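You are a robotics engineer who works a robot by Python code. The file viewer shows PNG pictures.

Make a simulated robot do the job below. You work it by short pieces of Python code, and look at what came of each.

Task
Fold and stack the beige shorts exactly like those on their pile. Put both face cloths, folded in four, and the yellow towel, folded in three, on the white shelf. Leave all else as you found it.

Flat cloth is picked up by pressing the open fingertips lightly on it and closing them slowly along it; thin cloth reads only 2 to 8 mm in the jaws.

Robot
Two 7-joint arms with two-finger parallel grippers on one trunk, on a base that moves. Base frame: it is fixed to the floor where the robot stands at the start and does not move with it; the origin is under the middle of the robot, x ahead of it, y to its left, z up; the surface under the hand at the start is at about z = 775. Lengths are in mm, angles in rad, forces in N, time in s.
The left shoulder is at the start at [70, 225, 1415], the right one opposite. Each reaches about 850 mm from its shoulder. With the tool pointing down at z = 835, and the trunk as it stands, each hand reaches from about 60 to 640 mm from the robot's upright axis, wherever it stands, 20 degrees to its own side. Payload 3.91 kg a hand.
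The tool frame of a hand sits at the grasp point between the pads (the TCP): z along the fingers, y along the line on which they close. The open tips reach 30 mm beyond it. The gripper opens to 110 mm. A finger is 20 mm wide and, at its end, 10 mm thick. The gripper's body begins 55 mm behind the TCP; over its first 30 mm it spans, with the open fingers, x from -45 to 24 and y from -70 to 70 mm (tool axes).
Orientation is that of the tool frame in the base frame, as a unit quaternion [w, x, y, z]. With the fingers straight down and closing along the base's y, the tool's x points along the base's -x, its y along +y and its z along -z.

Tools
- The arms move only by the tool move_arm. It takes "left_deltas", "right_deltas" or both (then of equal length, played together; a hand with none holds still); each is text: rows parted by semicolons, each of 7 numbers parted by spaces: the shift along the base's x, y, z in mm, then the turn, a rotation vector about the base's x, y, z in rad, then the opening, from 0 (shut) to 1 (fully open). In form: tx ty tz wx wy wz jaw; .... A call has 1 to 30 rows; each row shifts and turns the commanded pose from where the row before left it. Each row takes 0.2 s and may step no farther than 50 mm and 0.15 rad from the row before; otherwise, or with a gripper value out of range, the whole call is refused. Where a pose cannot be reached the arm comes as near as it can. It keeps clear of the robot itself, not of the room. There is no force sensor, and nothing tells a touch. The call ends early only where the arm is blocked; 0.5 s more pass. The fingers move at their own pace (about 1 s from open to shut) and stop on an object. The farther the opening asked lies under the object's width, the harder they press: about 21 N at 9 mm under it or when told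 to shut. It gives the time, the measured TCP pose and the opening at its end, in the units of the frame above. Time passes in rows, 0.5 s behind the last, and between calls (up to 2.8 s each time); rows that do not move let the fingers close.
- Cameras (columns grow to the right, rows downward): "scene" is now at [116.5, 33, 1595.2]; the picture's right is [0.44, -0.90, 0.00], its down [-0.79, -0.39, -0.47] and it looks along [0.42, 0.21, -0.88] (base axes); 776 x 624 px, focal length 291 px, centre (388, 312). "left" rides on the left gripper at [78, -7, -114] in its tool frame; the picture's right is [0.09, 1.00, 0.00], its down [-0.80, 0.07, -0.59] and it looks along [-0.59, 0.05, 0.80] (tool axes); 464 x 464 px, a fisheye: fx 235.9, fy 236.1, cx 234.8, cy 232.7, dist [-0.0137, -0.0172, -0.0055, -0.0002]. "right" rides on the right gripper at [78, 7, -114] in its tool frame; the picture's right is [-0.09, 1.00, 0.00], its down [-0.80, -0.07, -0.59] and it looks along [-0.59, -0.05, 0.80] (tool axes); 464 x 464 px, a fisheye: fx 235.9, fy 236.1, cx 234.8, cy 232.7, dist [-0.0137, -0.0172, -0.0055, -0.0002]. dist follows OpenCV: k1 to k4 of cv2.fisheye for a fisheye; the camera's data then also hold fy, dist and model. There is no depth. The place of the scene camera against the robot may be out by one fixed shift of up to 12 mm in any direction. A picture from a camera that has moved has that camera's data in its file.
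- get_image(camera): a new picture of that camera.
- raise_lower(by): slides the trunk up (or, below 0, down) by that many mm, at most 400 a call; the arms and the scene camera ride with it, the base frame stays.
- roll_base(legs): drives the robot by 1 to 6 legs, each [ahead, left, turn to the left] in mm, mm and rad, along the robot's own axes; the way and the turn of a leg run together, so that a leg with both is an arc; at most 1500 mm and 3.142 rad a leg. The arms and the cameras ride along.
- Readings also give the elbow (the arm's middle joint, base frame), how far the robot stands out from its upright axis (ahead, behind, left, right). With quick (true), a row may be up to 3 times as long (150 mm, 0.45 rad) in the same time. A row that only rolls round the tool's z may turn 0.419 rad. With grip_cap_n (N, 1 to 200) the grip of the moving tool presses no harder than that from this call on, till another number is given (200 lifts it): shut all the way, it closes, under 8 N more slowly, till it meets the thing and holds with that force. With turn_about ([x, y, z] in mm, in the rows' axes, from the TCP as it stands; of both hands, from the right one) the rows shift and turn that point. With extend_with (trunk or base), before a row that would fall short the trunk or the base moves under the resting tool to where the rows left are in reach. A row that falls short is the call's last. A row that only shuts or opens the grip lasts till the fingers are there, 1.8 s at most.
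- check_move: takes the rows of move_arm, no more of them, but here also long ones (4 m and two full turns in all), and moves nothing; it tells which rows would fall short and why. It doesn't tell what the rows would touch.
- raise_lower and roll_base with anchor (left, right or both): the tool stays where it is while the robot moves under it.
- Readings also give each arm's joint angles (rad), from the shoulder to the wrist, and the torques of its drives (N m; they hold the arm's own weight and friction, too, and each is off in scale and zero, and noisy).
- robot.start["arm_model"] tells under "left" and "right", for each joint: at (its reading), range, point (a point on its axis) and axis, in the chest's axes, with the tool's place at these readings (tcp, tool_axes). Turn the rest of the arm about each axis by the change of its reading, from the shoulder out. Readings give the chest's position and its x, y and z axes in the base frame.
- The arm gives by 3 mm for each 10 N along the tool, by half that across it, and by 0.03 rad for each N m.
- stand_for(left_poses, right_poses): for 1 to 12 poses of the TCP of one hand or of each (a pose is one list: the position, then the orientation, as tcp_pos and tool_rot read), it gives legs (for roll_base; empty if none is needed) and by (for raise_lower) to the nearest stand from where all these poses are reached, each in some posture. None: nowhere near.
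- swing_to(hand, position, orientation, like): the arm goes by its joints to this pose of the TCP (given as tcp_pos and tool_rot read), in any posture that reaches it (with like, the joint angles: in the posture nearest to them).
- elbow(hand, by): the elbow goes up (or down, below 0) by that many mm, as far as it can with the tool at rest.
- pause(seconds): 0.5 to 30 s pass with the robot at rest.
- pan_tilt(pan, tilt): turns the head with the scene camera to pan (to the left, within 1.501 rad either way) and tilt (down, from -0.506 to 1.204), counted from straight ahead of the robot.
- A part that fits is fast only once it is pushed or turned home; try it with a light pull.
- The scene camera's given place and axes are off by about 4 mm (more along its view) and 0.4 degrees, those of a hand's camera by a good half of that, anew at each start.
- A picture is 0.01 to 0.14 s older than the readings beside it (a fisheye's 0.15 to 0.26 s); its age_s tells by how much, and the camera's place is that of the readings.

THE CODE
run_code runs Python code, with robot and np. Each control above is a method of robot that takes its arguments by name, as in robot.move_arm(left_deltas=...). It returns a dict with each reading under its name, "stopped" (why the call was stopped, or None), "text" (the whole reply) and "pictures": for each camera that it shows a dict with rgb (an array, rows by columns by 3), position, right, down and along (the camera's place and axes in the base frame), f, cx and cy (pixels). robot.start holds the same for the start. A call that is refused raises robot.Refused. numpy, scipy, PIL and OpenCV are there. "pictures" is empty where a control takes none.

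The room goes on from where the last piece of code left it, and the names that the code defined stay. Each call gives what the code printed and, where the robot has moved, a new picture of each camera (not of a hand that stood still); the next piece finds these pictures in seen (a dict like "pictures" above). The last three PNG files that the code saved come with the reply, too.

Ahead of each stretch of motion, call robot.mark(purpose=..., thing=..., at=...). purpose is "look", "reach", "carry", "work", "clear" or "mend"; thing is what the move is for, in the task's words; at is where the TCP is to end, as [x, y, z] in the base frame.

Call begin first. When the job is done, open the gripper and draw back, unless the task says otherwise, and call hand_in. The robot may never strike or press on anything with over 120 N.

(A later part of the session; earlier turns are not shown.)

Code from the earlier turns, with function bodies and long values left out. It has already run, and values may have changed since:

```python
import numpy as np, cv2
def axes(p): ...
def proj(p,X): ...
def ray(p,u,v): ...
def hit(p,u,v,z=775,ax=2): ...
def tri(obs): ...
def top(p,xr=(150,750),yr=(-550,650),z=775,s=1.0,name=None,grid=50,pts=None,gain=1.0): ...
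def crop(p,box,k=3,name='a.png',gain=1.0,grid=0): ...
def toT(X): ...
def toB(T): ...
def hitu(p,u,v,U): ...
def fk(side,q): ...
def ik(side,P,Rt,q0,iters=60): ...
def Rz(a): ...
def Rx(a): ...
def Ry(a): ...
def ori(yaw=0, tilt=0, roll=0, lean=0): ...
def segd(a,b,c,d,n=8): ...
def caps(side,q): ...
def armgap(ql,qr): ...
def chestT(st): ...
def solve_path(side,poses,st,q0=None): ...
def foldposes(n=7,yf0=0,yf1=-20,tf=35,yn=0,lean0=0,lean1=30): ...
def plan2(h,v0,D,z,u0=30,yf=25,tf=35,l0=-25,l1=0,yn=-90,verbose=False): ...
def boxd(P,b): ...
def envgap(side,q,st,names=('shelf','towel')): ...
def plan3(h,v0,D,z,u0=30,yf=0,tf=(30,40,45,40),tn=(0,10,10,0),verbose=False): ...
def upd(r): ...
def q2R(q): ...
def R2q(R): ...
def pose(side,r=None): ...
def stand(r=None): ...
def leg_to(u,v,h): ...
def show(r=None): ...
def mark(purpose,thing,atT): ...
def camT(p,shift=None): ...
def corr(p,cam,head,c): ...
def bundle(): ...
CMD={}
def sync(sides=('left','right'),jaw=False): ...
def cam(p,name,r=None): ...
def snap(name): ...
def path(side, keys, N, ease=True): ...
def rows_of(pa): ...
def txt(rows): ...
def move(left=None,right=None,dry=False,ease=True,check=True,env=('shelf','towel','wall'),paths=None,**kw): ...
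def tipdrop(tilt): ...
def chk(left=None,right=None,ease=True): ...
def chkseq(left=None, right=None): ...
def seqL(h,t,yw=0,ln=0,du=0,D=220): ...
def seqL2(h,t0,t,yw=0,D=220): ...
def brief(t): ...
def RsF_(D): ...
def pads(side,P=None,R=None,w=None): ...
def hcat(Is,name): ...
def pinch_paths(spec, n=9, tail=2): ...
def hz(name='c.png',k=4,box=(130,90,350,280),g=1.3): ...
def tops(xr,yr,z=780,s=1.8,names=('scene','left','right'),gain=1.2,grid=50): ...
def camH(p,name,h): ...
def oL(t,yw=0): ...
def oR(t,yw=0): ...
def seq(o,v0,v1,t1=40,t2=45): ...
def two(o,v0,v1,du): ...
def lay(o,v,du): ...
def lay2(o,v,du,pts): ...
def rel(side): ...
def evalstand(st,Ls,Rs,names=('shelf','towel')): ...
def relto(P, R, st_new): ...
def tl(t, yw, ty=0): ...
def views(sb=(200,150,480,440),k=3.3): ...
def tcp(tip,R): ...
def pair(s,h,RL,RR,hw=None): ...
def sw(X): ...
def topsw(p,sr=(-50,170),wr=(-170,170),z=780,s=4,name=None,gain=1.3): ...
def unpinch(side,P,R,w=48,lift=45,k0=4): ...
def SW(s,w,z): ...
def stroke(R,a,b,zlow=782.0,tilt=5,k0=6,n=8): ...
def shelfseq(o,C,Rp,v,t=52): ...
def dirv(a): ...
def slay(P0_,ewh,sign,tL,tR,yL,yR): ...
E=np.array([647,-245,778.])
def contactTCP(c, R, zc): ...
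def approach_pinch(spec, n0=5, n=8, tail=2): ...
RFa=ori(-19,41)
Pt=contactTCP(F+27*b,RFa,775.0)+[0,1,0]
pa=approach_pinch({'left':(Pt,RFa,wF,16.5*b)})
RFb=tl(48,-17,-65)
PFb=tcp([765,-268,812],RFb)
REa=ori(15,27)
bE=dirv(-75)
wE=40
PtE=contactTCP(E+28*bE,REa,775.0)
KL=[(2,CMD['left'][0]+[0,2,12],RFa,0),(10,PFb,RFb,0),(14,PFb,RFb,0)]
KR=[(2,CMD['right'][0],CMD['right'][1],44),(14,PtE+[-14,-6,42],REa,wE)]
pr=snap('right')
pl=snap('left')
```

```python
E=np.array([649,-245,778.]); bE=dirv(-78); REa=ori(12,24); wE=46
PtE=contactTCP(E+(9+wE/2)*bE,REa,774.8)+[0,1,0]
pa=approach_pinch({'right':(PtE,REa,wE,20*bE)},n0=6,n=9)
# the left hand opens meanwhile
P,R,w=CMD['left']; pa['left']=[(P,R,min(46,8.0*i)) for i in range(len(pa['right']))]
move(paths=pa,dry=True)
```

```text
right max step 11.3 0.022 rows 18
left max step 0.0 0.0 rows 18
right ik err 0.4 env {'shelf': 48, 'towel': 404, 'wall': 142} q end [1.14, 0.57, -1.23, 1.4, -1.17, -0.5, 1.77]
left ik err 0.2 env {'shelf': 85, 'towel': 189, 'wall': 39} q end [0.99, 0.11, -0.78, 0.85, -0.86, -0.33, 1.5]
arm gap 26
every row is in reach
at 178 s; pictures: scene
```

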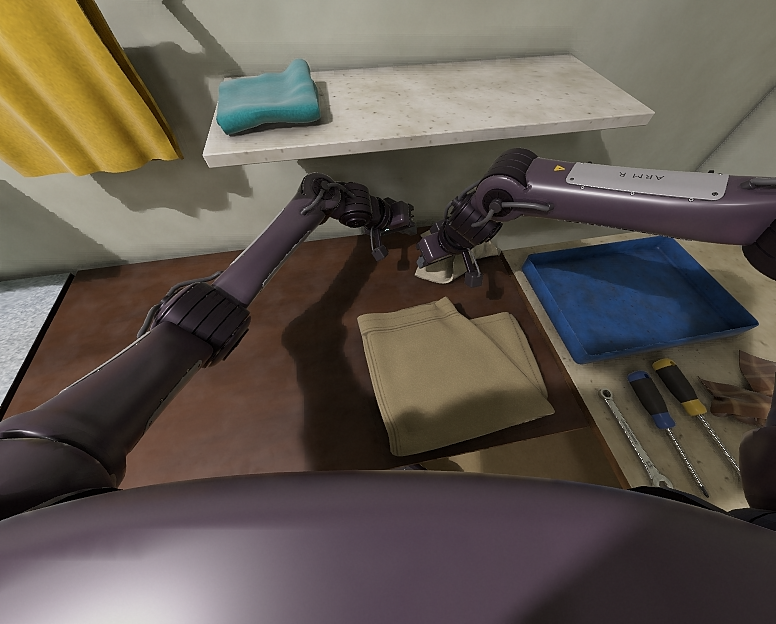

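```python
mark('reach','cream face cloth',PtE)
r=move(paths=pa)
hz('c.png',box=(110,40,360,280),k=3.5,g=1.0)
```

```text
right at [ 657.4 -295.1  809.3] err [0.6 0.4 3. ] rot err 0.009 w 7.3 elbow [ 340.6 -493.  1145. ] tq [12.55, 0.78, 7.64, -0.71, -0.08, -0.3, 0.08]
  left at [ 755.3 -246.7  830.6] err [-0.3  1.1 -1.5] rot err 0.004 w 46.5 elbow [439.6 108.9 987. ] tq [19.98, -2.5, 5.05, 6.89, 0.83, 0.6, -0.02]
at 183 s; pictures: scene, right, left, c.png
```

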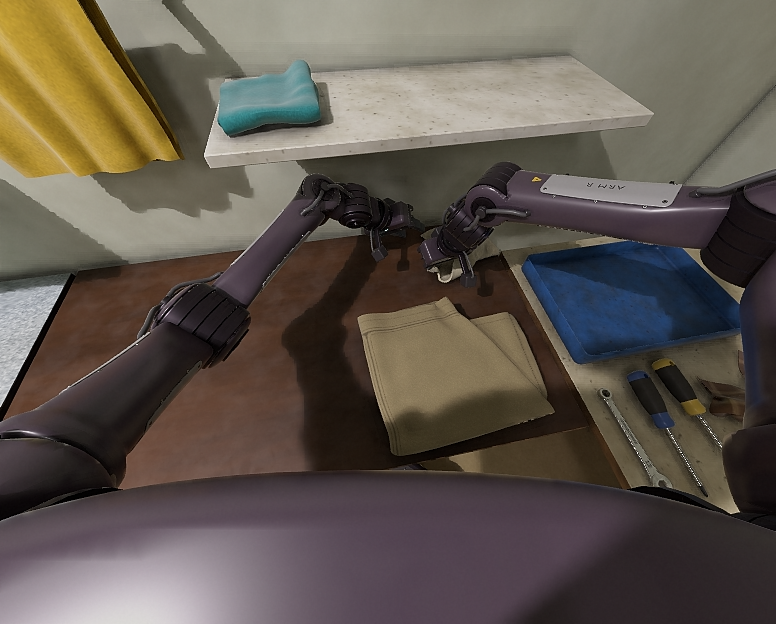

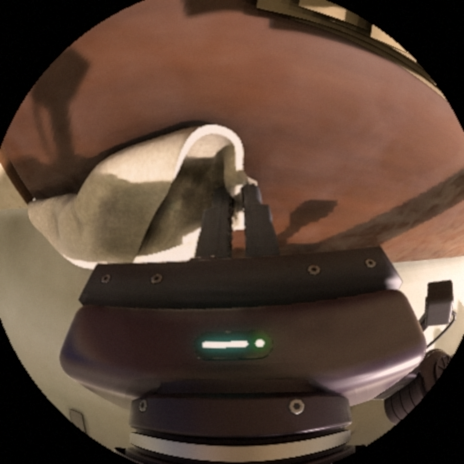

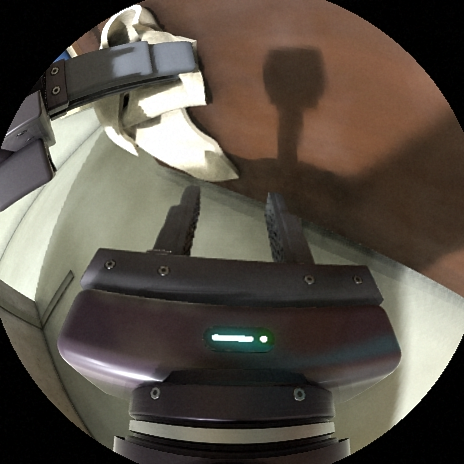

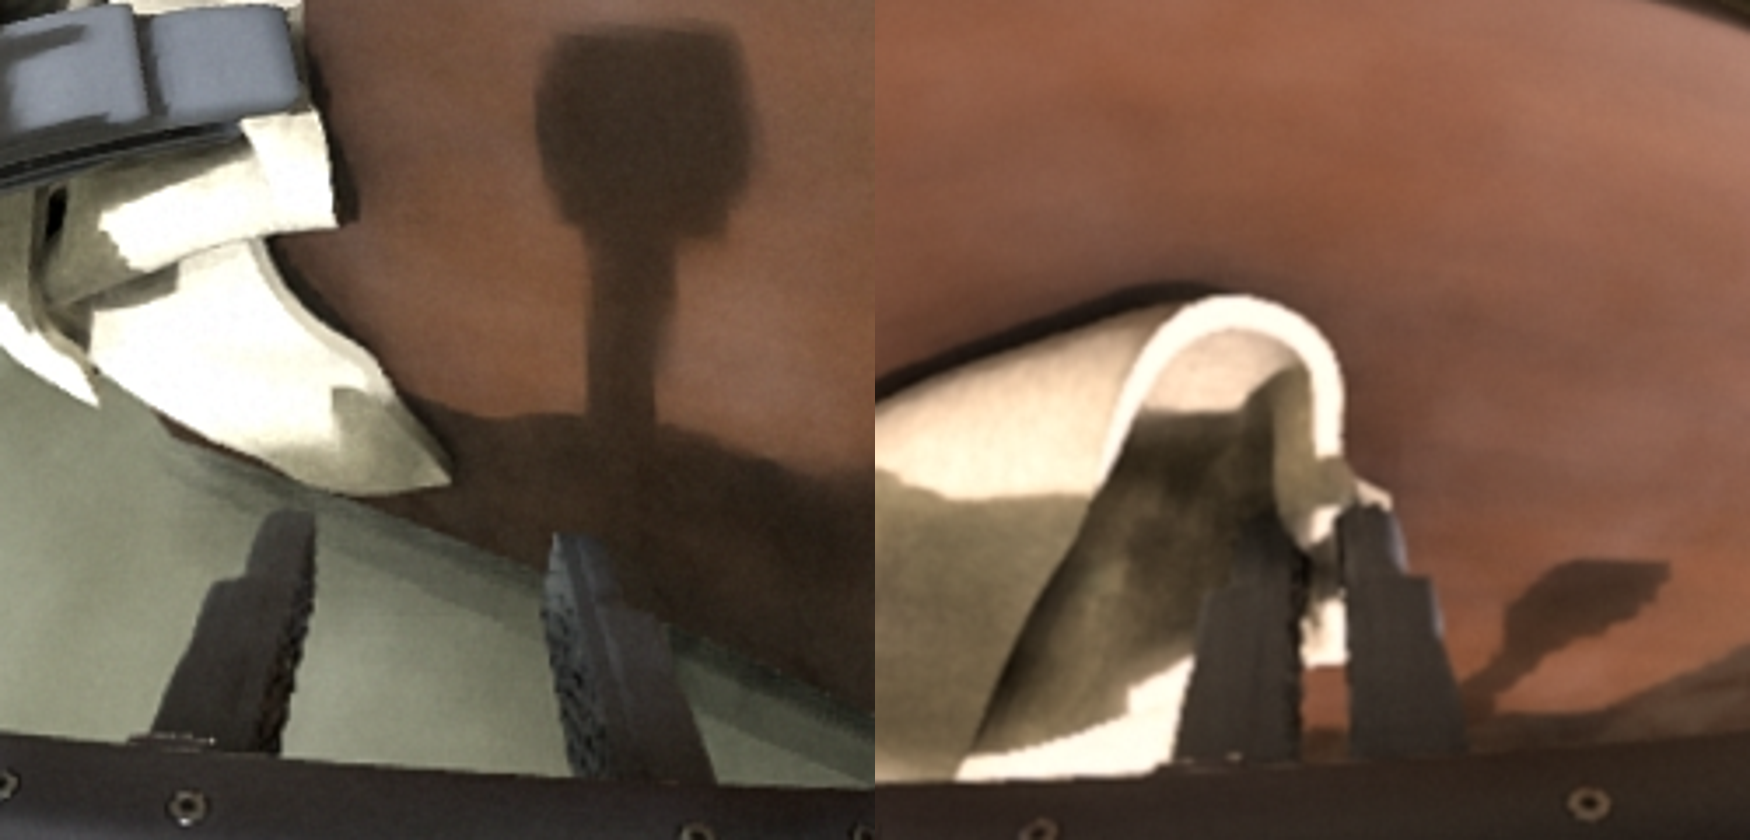

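```python
RE2=ori(45,32); PE2=tcp([548,-325,862],RE2)
RFa=ori(-28,36); Ph=contactTCP(np.array([742,-292]),RFa,818)
KR=[(3,CMD['right'][0]+[-6,2,22],REa,0),(15,PE2,RE2,0)]
KL=[(6,CMD['left'][0],CMD['left'][1],46),(15,Ph,RFa,46)]
move(KL,KR,dry=True)
```

```text
left max step 8.0 0.097 rows 15
right max step 15.8 0.073 rows 15
left ik err 0.3 env {'shelf': 54, 'towel': 190, 'wall': 39} q end [1.0, -0.1, -0.83, 0.9, -0.68, -0.99, 1.2]
right ik err 0.4 env {'shelf': 47, 'towel': 416, 'wall': 142} q end [1.23, 1.13, -1.28, 1.97, -1.06, -0.04, 1.37]
arm gap 36
every row is in reach
at 183 s; pictures: scene
```

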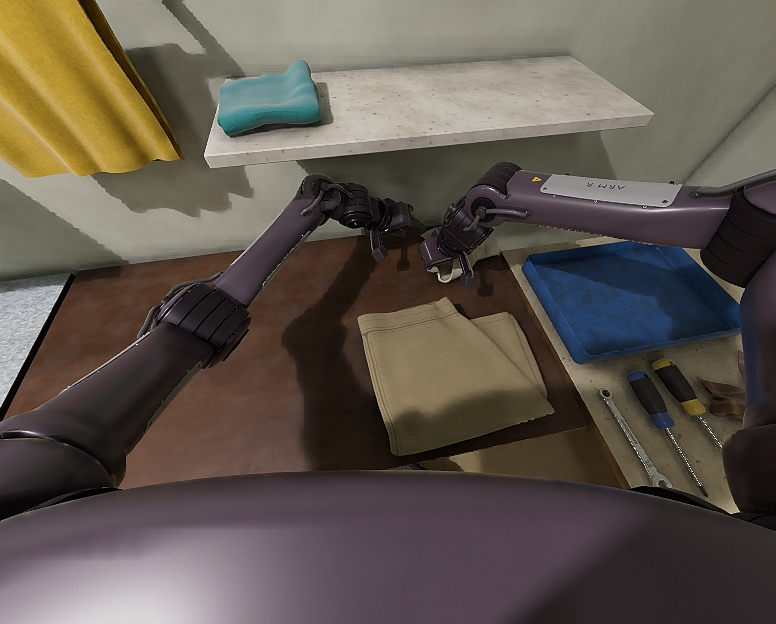

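```python
mark('work','cream face cloth',PE2)
r=move(KL,KR)
hz('c.png',box=(0,0,464,300),k=2.0,g=1.1)
pl=snap('left'); top(pl,xr=(600,820),yr=(-420,-200),z=778,s=4,name='a.png',grid=20)
crop(snap('scene'),(350,190,540,340),5,'b.png',gain=1.3)
```

```text
left at [ 733.5 -287.6  846.6] err [-0.1 -0.1 -1.5] rot err 0.006 w 46.5 elbow [ 447.9   55.2 1022. ] tq [19.96, -3.45, 5.61, 5.32, 0.9, 0.01, 0.03]
  right at [ 537.3 -337.8  886.7] err [ 0.6 -1.6 -0.7] rot err 0.004 w 7.0 elbow [ 198.2 -588.3 1165. ] tq [10.22, -1.34, 11.77, 0.22, 1.09, -0.03, 0.07]
at 186 s; pictures: scene, right, left, c.png, a.png, b.png
```

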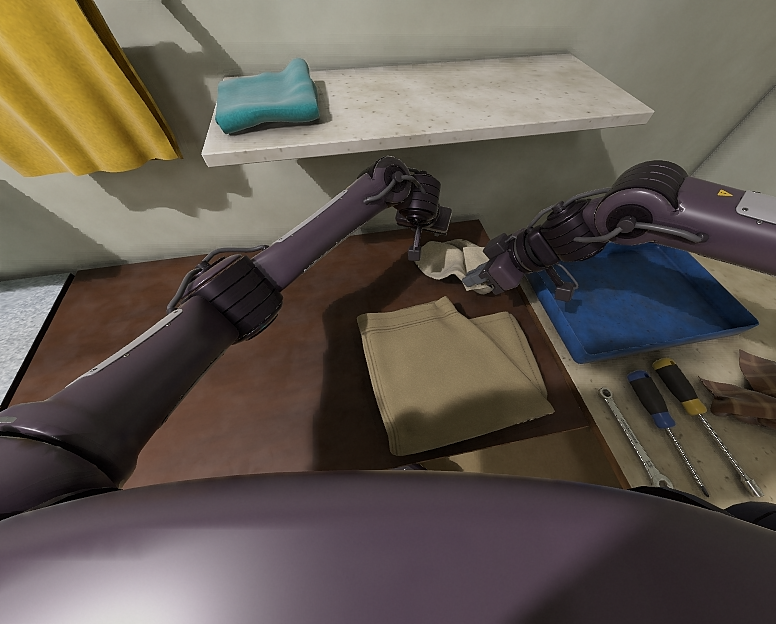

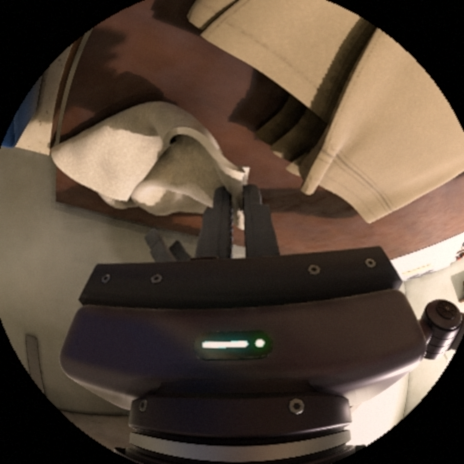

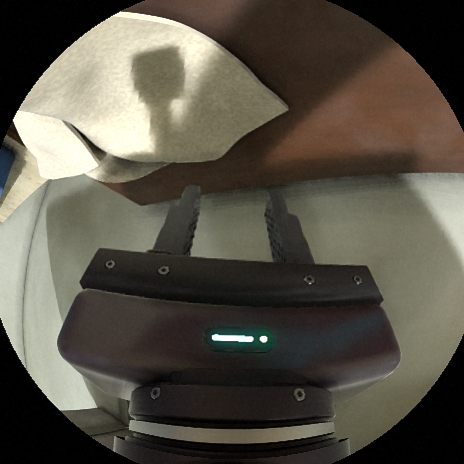

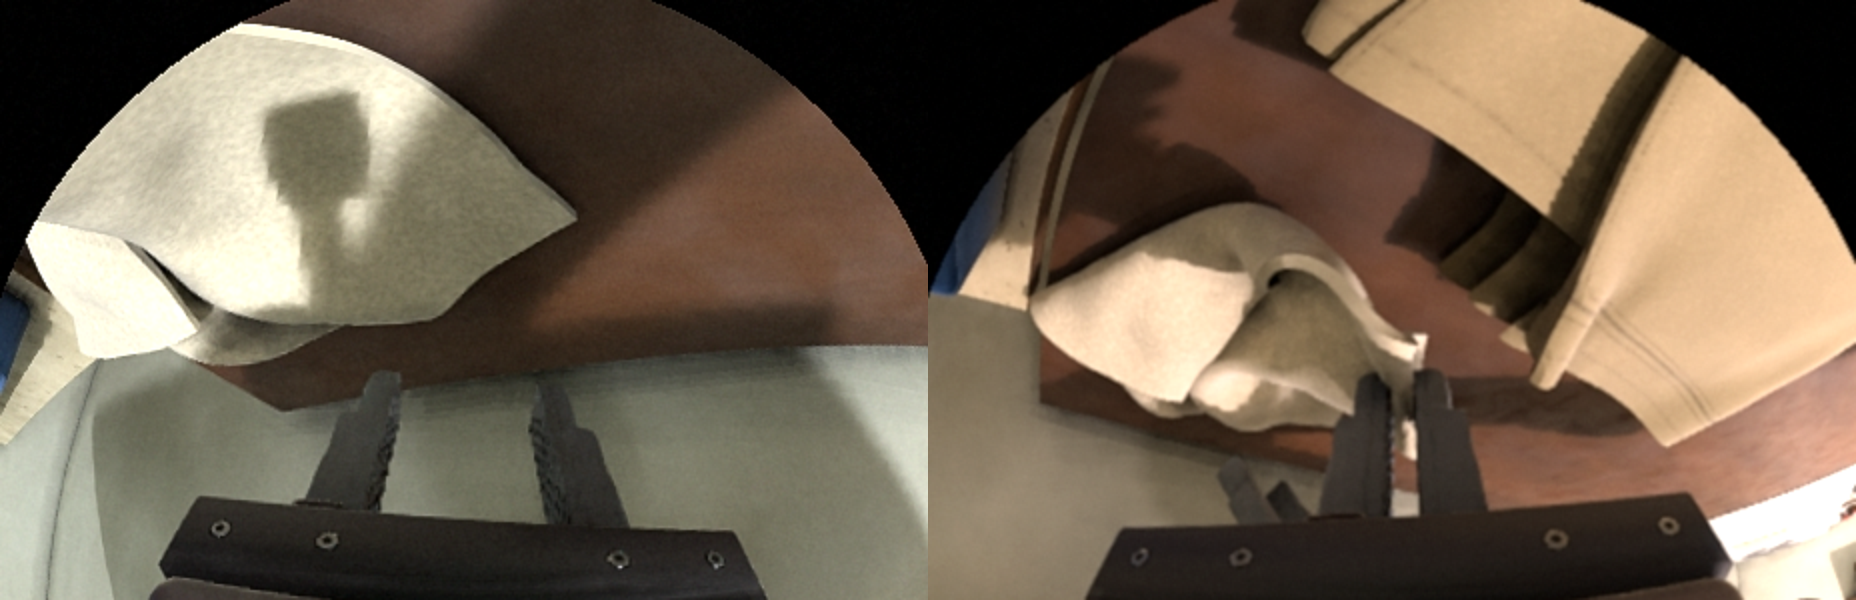

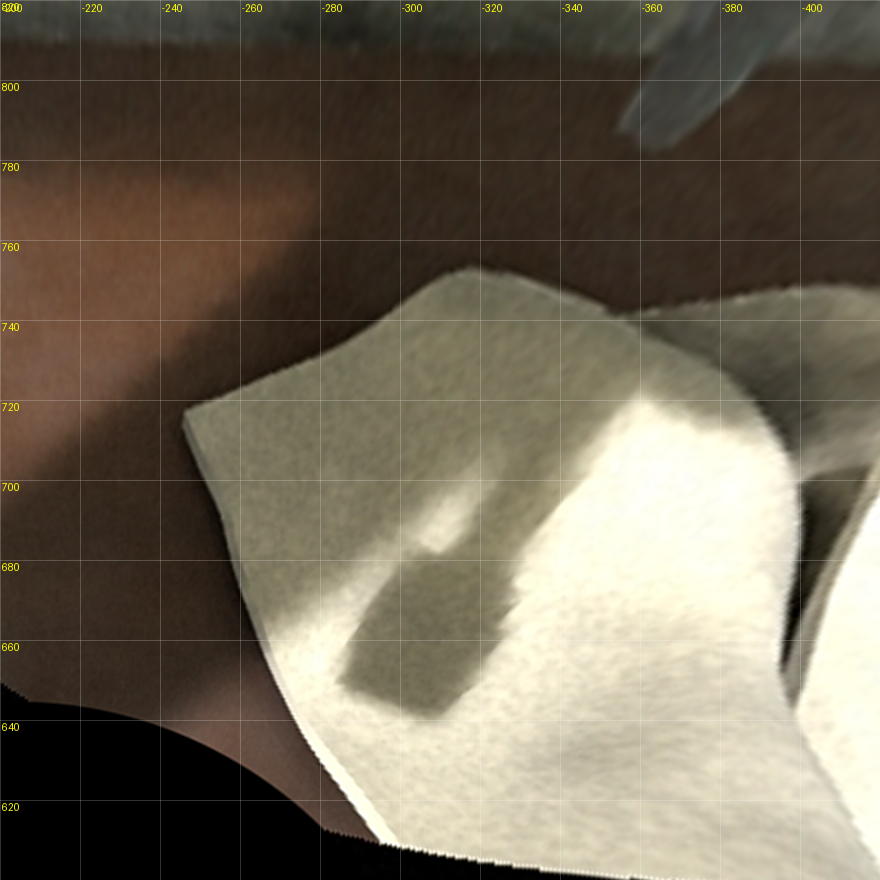

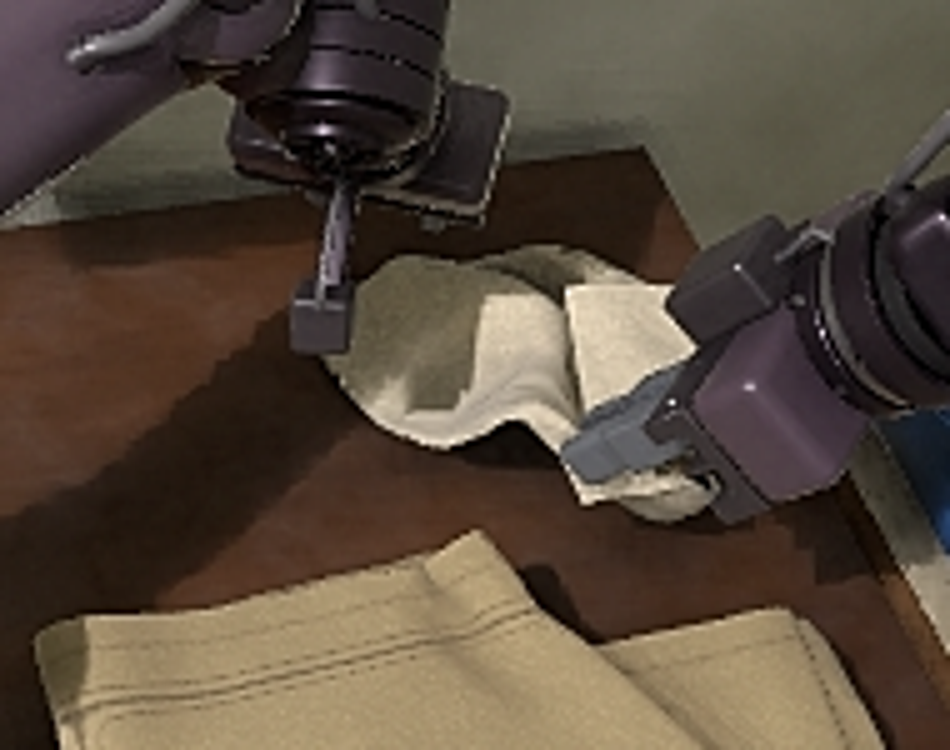

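```python
F=np.array([716,-246,778.]); b=dirv(-116); wF=46; RFa=ori(-26,26)
Pt=contactTCP(F+(9+wF/2)*b,RFa,774.8)
pa=approach_pinch({'left':(Pt,RFa,wF,20*b)},n0=6,n=9)
move(paths=pa,dry=True)
```

```text
left max step 15.1 0.053 rows 18
left ik err 0.3 env {'shelf': 54, 'towel': 250, 'wall': 63} q end [0.89, -0.19, -0.69, 0.88, -0.68, -1.18, 1.12]
arm gap 47
every row is in reach
at 186 s; pictures: scene
```

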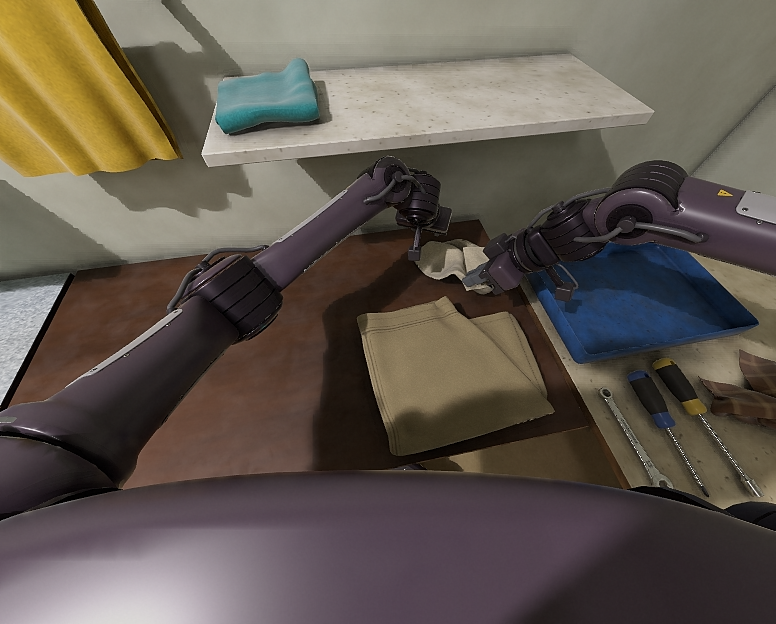

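```python
def approach_pinch(spec,n0=6,n=9,tail=2,hi=17):
    pa={}
    for s,(Pt,R,w,sh) in spec.items():
        p=path(s,[(n0-2,Pt+[0,0,hi],R,w),(n0,Pt,R,w),(n0+1,Pt,R,w)],n0+1,True)
        for i in range(1,n+tail+1):
            f=min(i/n,1); g=np.clip((i-1)/n,0,1)
            p.append((Pt+np.array(sh)*g,R,w*(1-f)))
        pa[s]=p
    return pa
pa=approach_pinch({'left':(Pt,RFa,wF,20*b)},n0=7,n=9)
mark('reach','cream face cloth',Pt)
r=move(paths=pa)
hz('c.png',box=(110,40,360,280),k=3.5,g=1.0)
```

```text
left at [ 689.9 -290.   808.9] err [0.5 0.9 2.8] rot err 0.009 w 7.0 elbow [ 435.5   32.7 1014. ] tq [15.27, -4.4, 3.2, 3.72, 0.22, 0.35, -0.06]
at 191 s; pictures: scene, left, c.png
```

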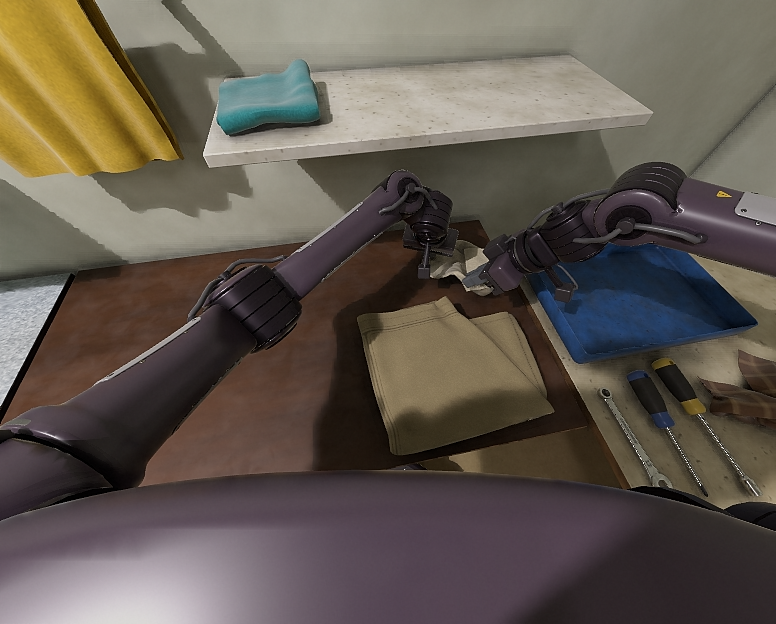

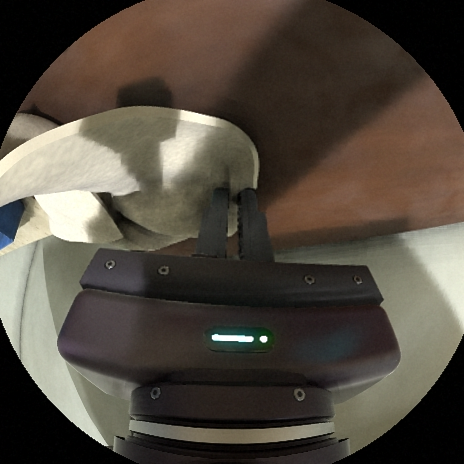

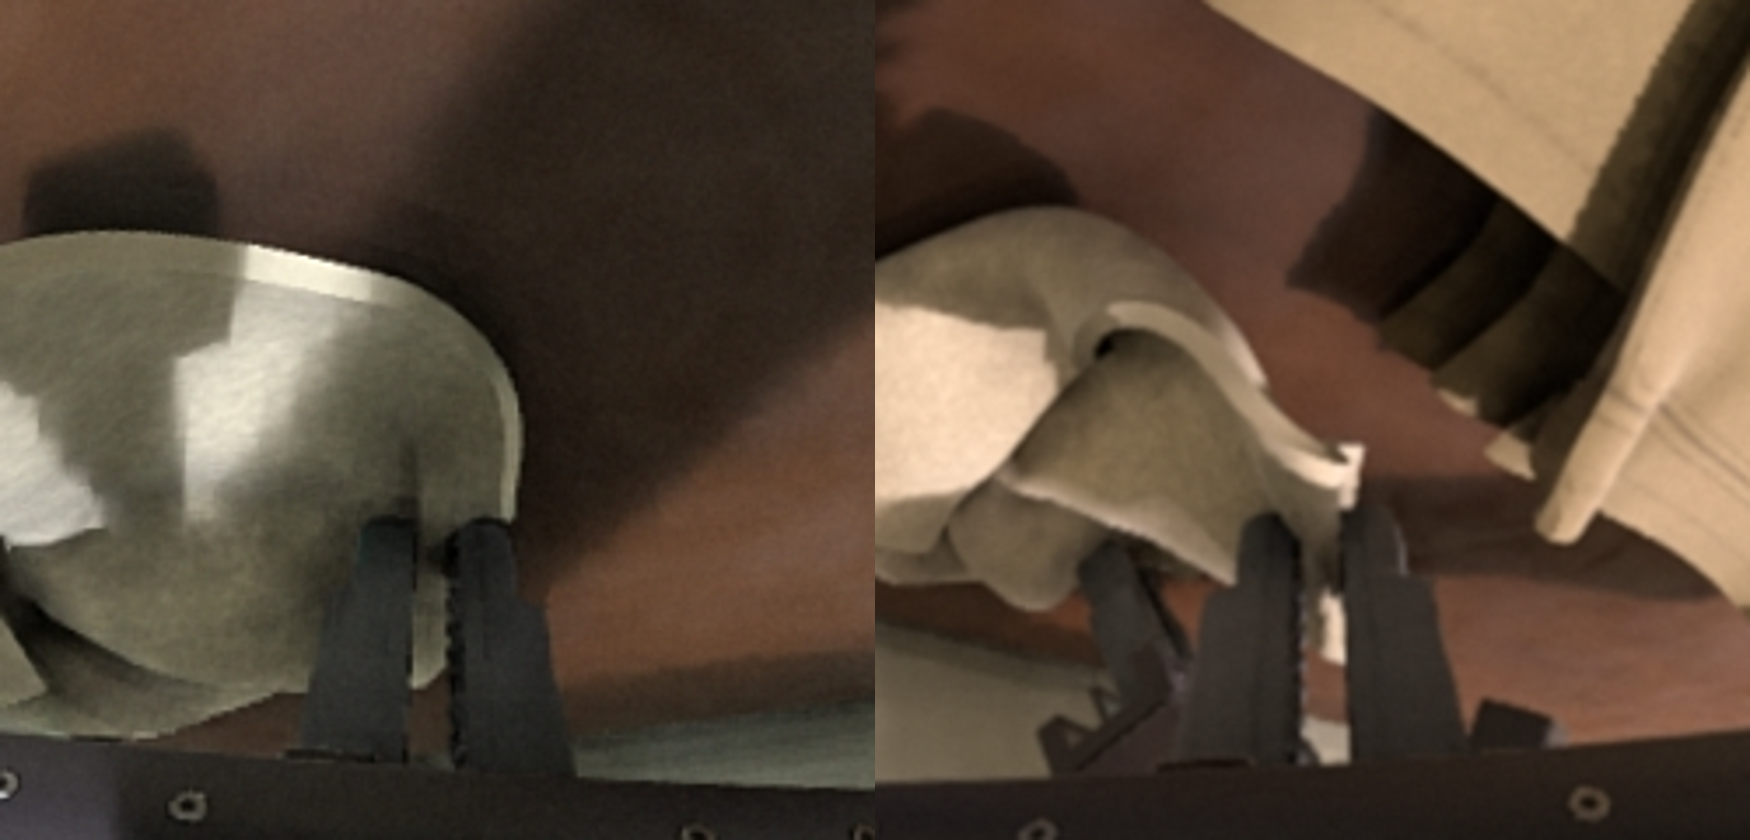

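```python
RL1=ori(-5,40); RR1=ori(80,35)
KL=[(3,CMD['left'][0]+[-6,8,24],RFa,0),(16,tcp([570,-150,925],RL1),RL1,0)]
KR=[(3,CMD['right'][0],CMD['right'][1],0),(16,tcp([500,-322,925],RR1),RR1,0)]
move(KL,KR,dry=True)
pL=path('left',KL,16,True); pR=path('right',KR,16,True)
print([round(float(np.linalg.norm((a[0]+30*a[1][:,2])-(c[0]+30*c[1][:,2])))) for a,c in zip(pL,pR)])
s2=stand()[:3]+(1310,)
for dzz in (60,120,164):
    print(evalstand(stand()[:3]+(1146+dzz,),[(KL[-1][1]+[0,0,dzz],RL1)],[(KR[-1][1]+[0,0,dzz],RR1)]))
P0=np.array([435,120,0.]); dv=dirv(-45); ew=dirv(45)
sq=[pair(-30,285,ori(0,32),ori(90,35)),pair(10,222,ori(0,25),ori(90,30)),pair(160,98,ori(0,8),ori(90,15)),pair(108,88,ori(0,8),ori(90,15)),pair(38,10,ori(0,8),ori(90,15))]
print(evalstand(s2,[q[0] for q in sq],[q[1] for q in sq]))
```

```text
left max step 23.7 0.051 rows 16
right max step 8.5 0.071 rows 16
left ik err 0.4 env {'shelf': 25, 'towel': 275, 'wall': 109} q end [0.61, 0.27, -0.96, 2.09, 0.17, -1.87, 0.89]
right ik err 0.3 env {'shelf': 67, 'towel': 523, 'wall': 248} q end [1.59, 1.15, -1.49, 1.88, -1.21, 0.47, 0.84]
arm gap 45
every row is in reach
[177, 174, 168, 163, 158, 153, 149, 147, 147, 150, 154, 160, 167, 174, 180, 184, 186]
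[(0, 123, 78, 61)]
[(0, 123, 78, 29)]
[(0, 123, 78, 16)]
[(39, 0, 110, 144), (0, 0, 82, 114), (0, 0, 71, -28), (0, 0, 71, 22), (0, 0, 71, 122)]
at 191 s; pictures: scene
```

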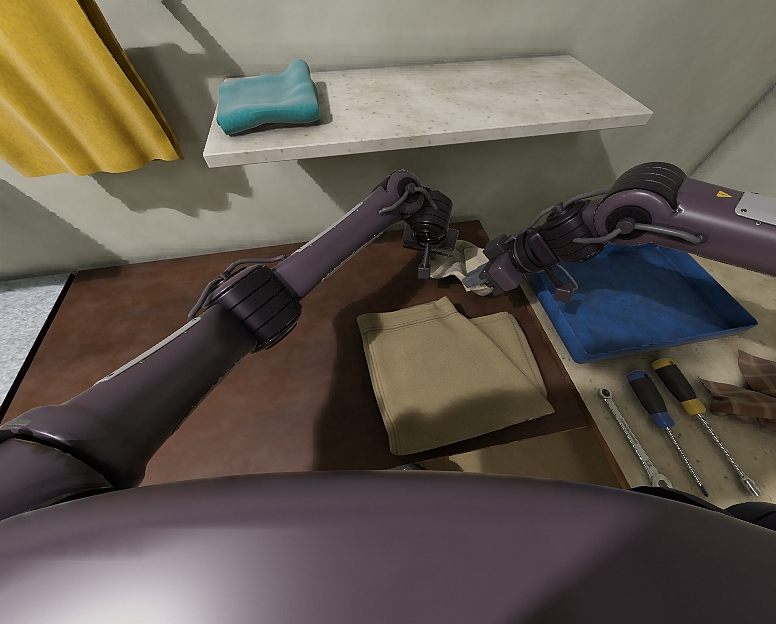

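```python
RLm=ori(-15,38)
KL=[(3,CMD['left'][0]+[-8,10,20],ori(-24,29),0),(10,tcp([612,-205,848],RLm),RLm,0),(16,tcp([555,-148,925],RL1),RL1,0)]
KR=[(3,CMD['right'][0],CMD['right'][1],0),(16,tcp([490,-322,925],RR1),RR1,0)]
move(KL,KR,dry=True)
pL=path('left',KL,16,True); pR=path('right',KR,16,True)
print([round(float(np.linalg.norm((a[0]+30*a[1][:,2])-(c[0]+30*c[1][:,2])))) for a,c in zip(pL,pR)])
```

```text
left max step 24.2 0.039 rows 16
right max step 9.2 0.071 rows 16
left ik err 0.5 env {'shelf': 59, 'towel': 275, 'wall': 109} q end [0.59, 0.27, -0.97, 2.13, 0.12, -1.9, 0.95]
right ik err 0.3 env {'shelf': 77, 'towel': 523, 'wall': 248} q end [1.57, 1.18, -1.47, 1.92, -1.22, 0.47, 0.85]
arm gap 33
every row is in reach
[177, 174, 169, 164, 159, 155, 152, 151, 152, 155, 160, 164, 168, 174, 179, 184, 186]
at 191 s; pictures: scene
```

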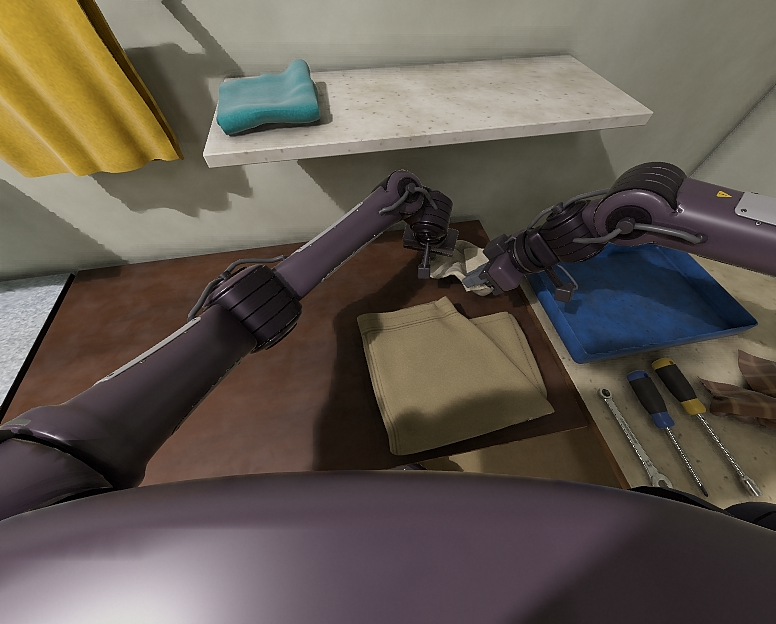

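```python
mark('carry','cream face cloth',KL[-1][1]+[0,0,164])
r=move(KL,KR)
if min(pose('left')[2],pose('right')[2])>2.5:
    upd(robot.raise_lower(by=164)); sync(); show()
views((300,180,600,440),3.3)
```

```text
left at [ 535.3 -147.1  946.4] err [-0.5 -0.8 -1.6] rot err 0.004 w 3.8 elbow [285.8  80.1 867. ] tq [10.51, -4.72, 1.39, 5.77, 0.37, -0.19, 0.05]
  right at [ 487.3 -340.3  948.4] err [ 0.3 -1.4 -1.2] rot err 0.009 w 7.0 elbow [ 180.4 -592.7 1182. ] tq [10.09, -2.41, 11.66, -0.85, 0.57, 0.17, 0.09]
Traceback (most recent call last):
  File "code117", line 3, in <module>
    if min(pose('left')[2],pose('right')[2])>2.5:
           ~~~~~~~~~~~~^^^
IndexError: tuple index out of range
at 194 s; pictures: scene, right, left
```

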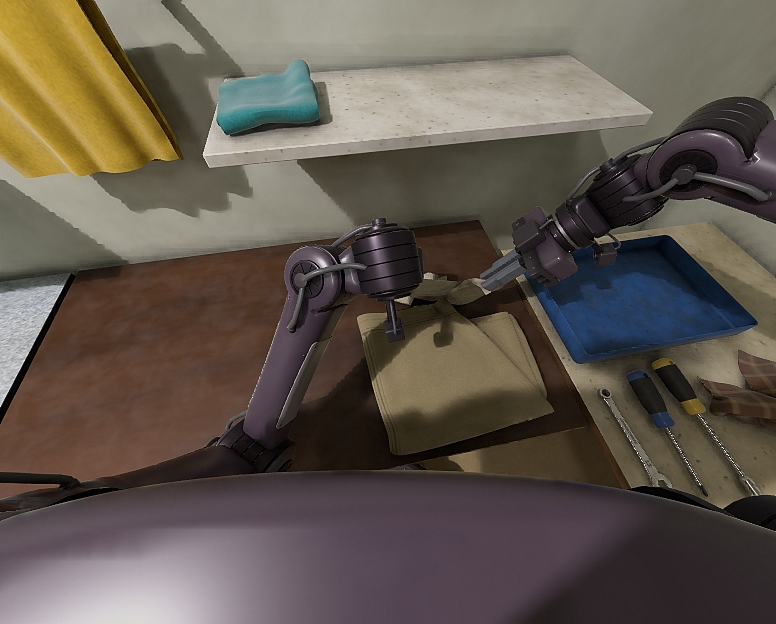

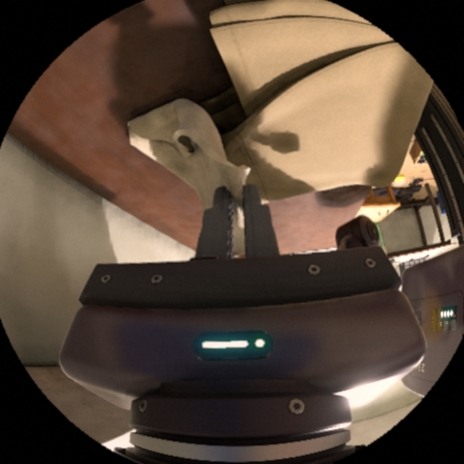

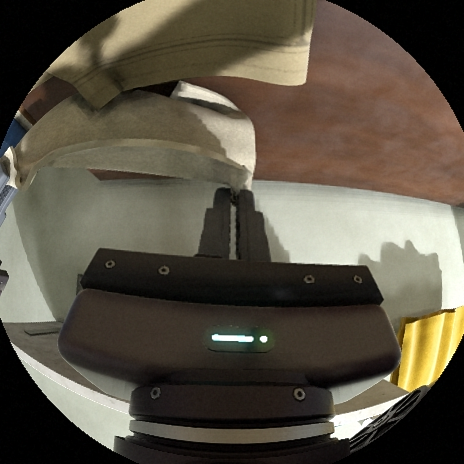

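```python
hz('c.png',box=(130,90,330,270),k=4.5,g=1.2)
crop(snap('scene'),(360,220,560,350),5,'b.png',gain=1.5)
```

```text
at 195 s; pictures: c.png, b.png
```

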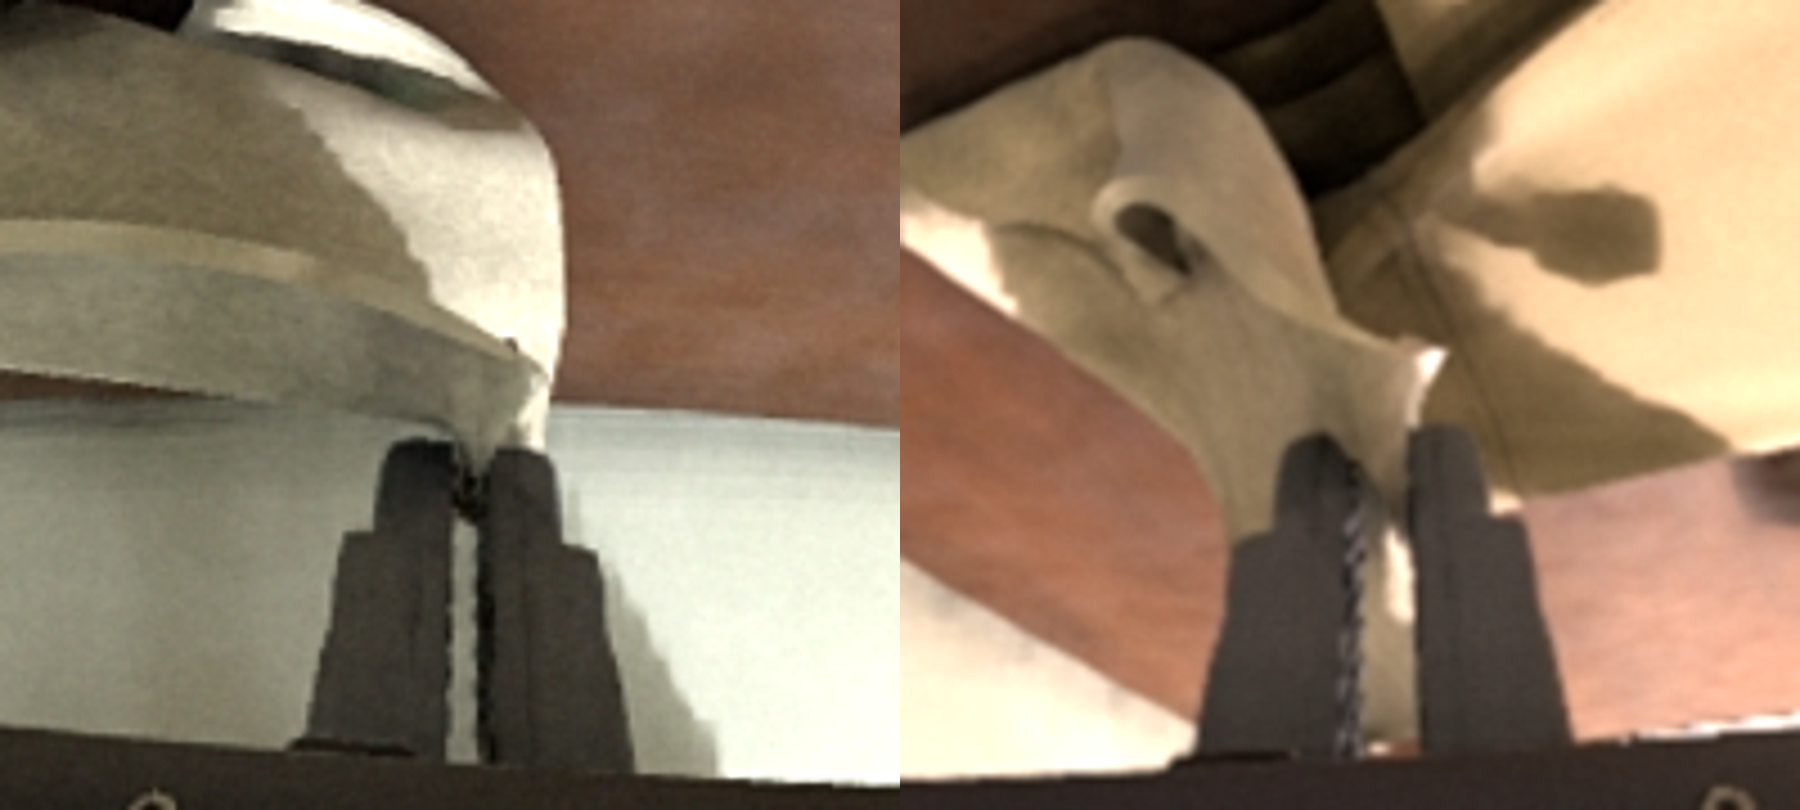

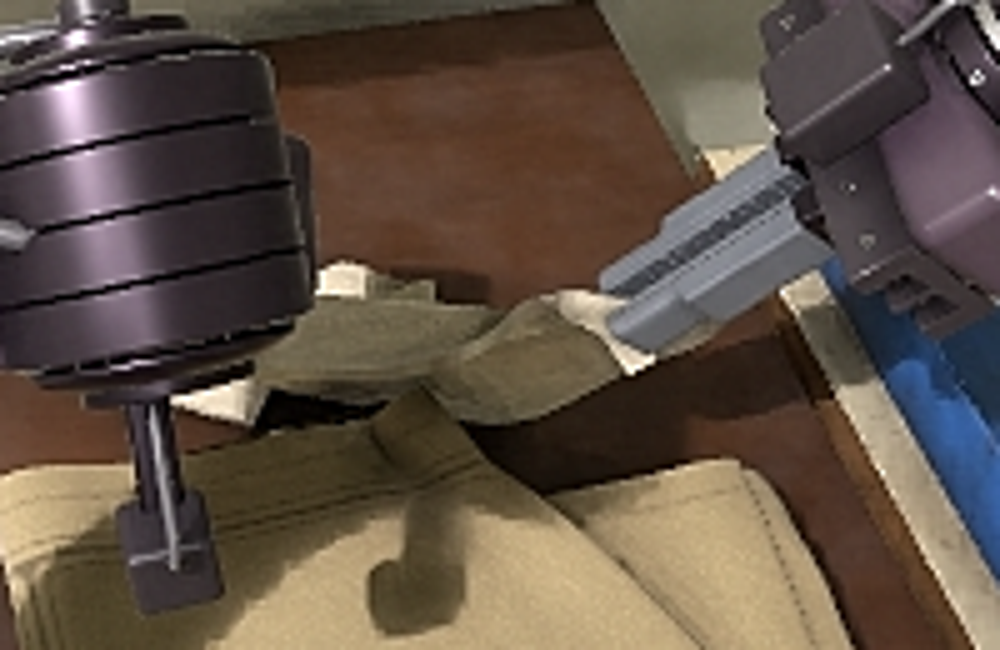

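```python
r=robot.raise_lower(by=164); upd(r); sync(); show()
views((300,180,600,440),3.3)
```

```text
t 197.1 stopped None stand [  81.8  -72.6  -10.2 1307.4]
  left [ 535.2 -147.1 1109.7] z [0.64, -0.05, -0.77] y [0.09, 1.0, 0.0] w 3.8 elbow [ 284.9   81.2 1030. ] tq [10.52, -5.54, 1.91, 6.31, 0.5, -0.32, -0.05]
  right [ 487.8 -340.7 1111.8] z [0.1, 0.57, -0.82] y [-0.98, 0.18, 0.01] w 7.0 elbow [ 179.5 -591.6 1348. ] tq [10.62, -1.93, 11.64, -0.57, 0.54, 0.42, 0.13]
at 198 s; pictures: scene, right, left, c.png, b.png
```

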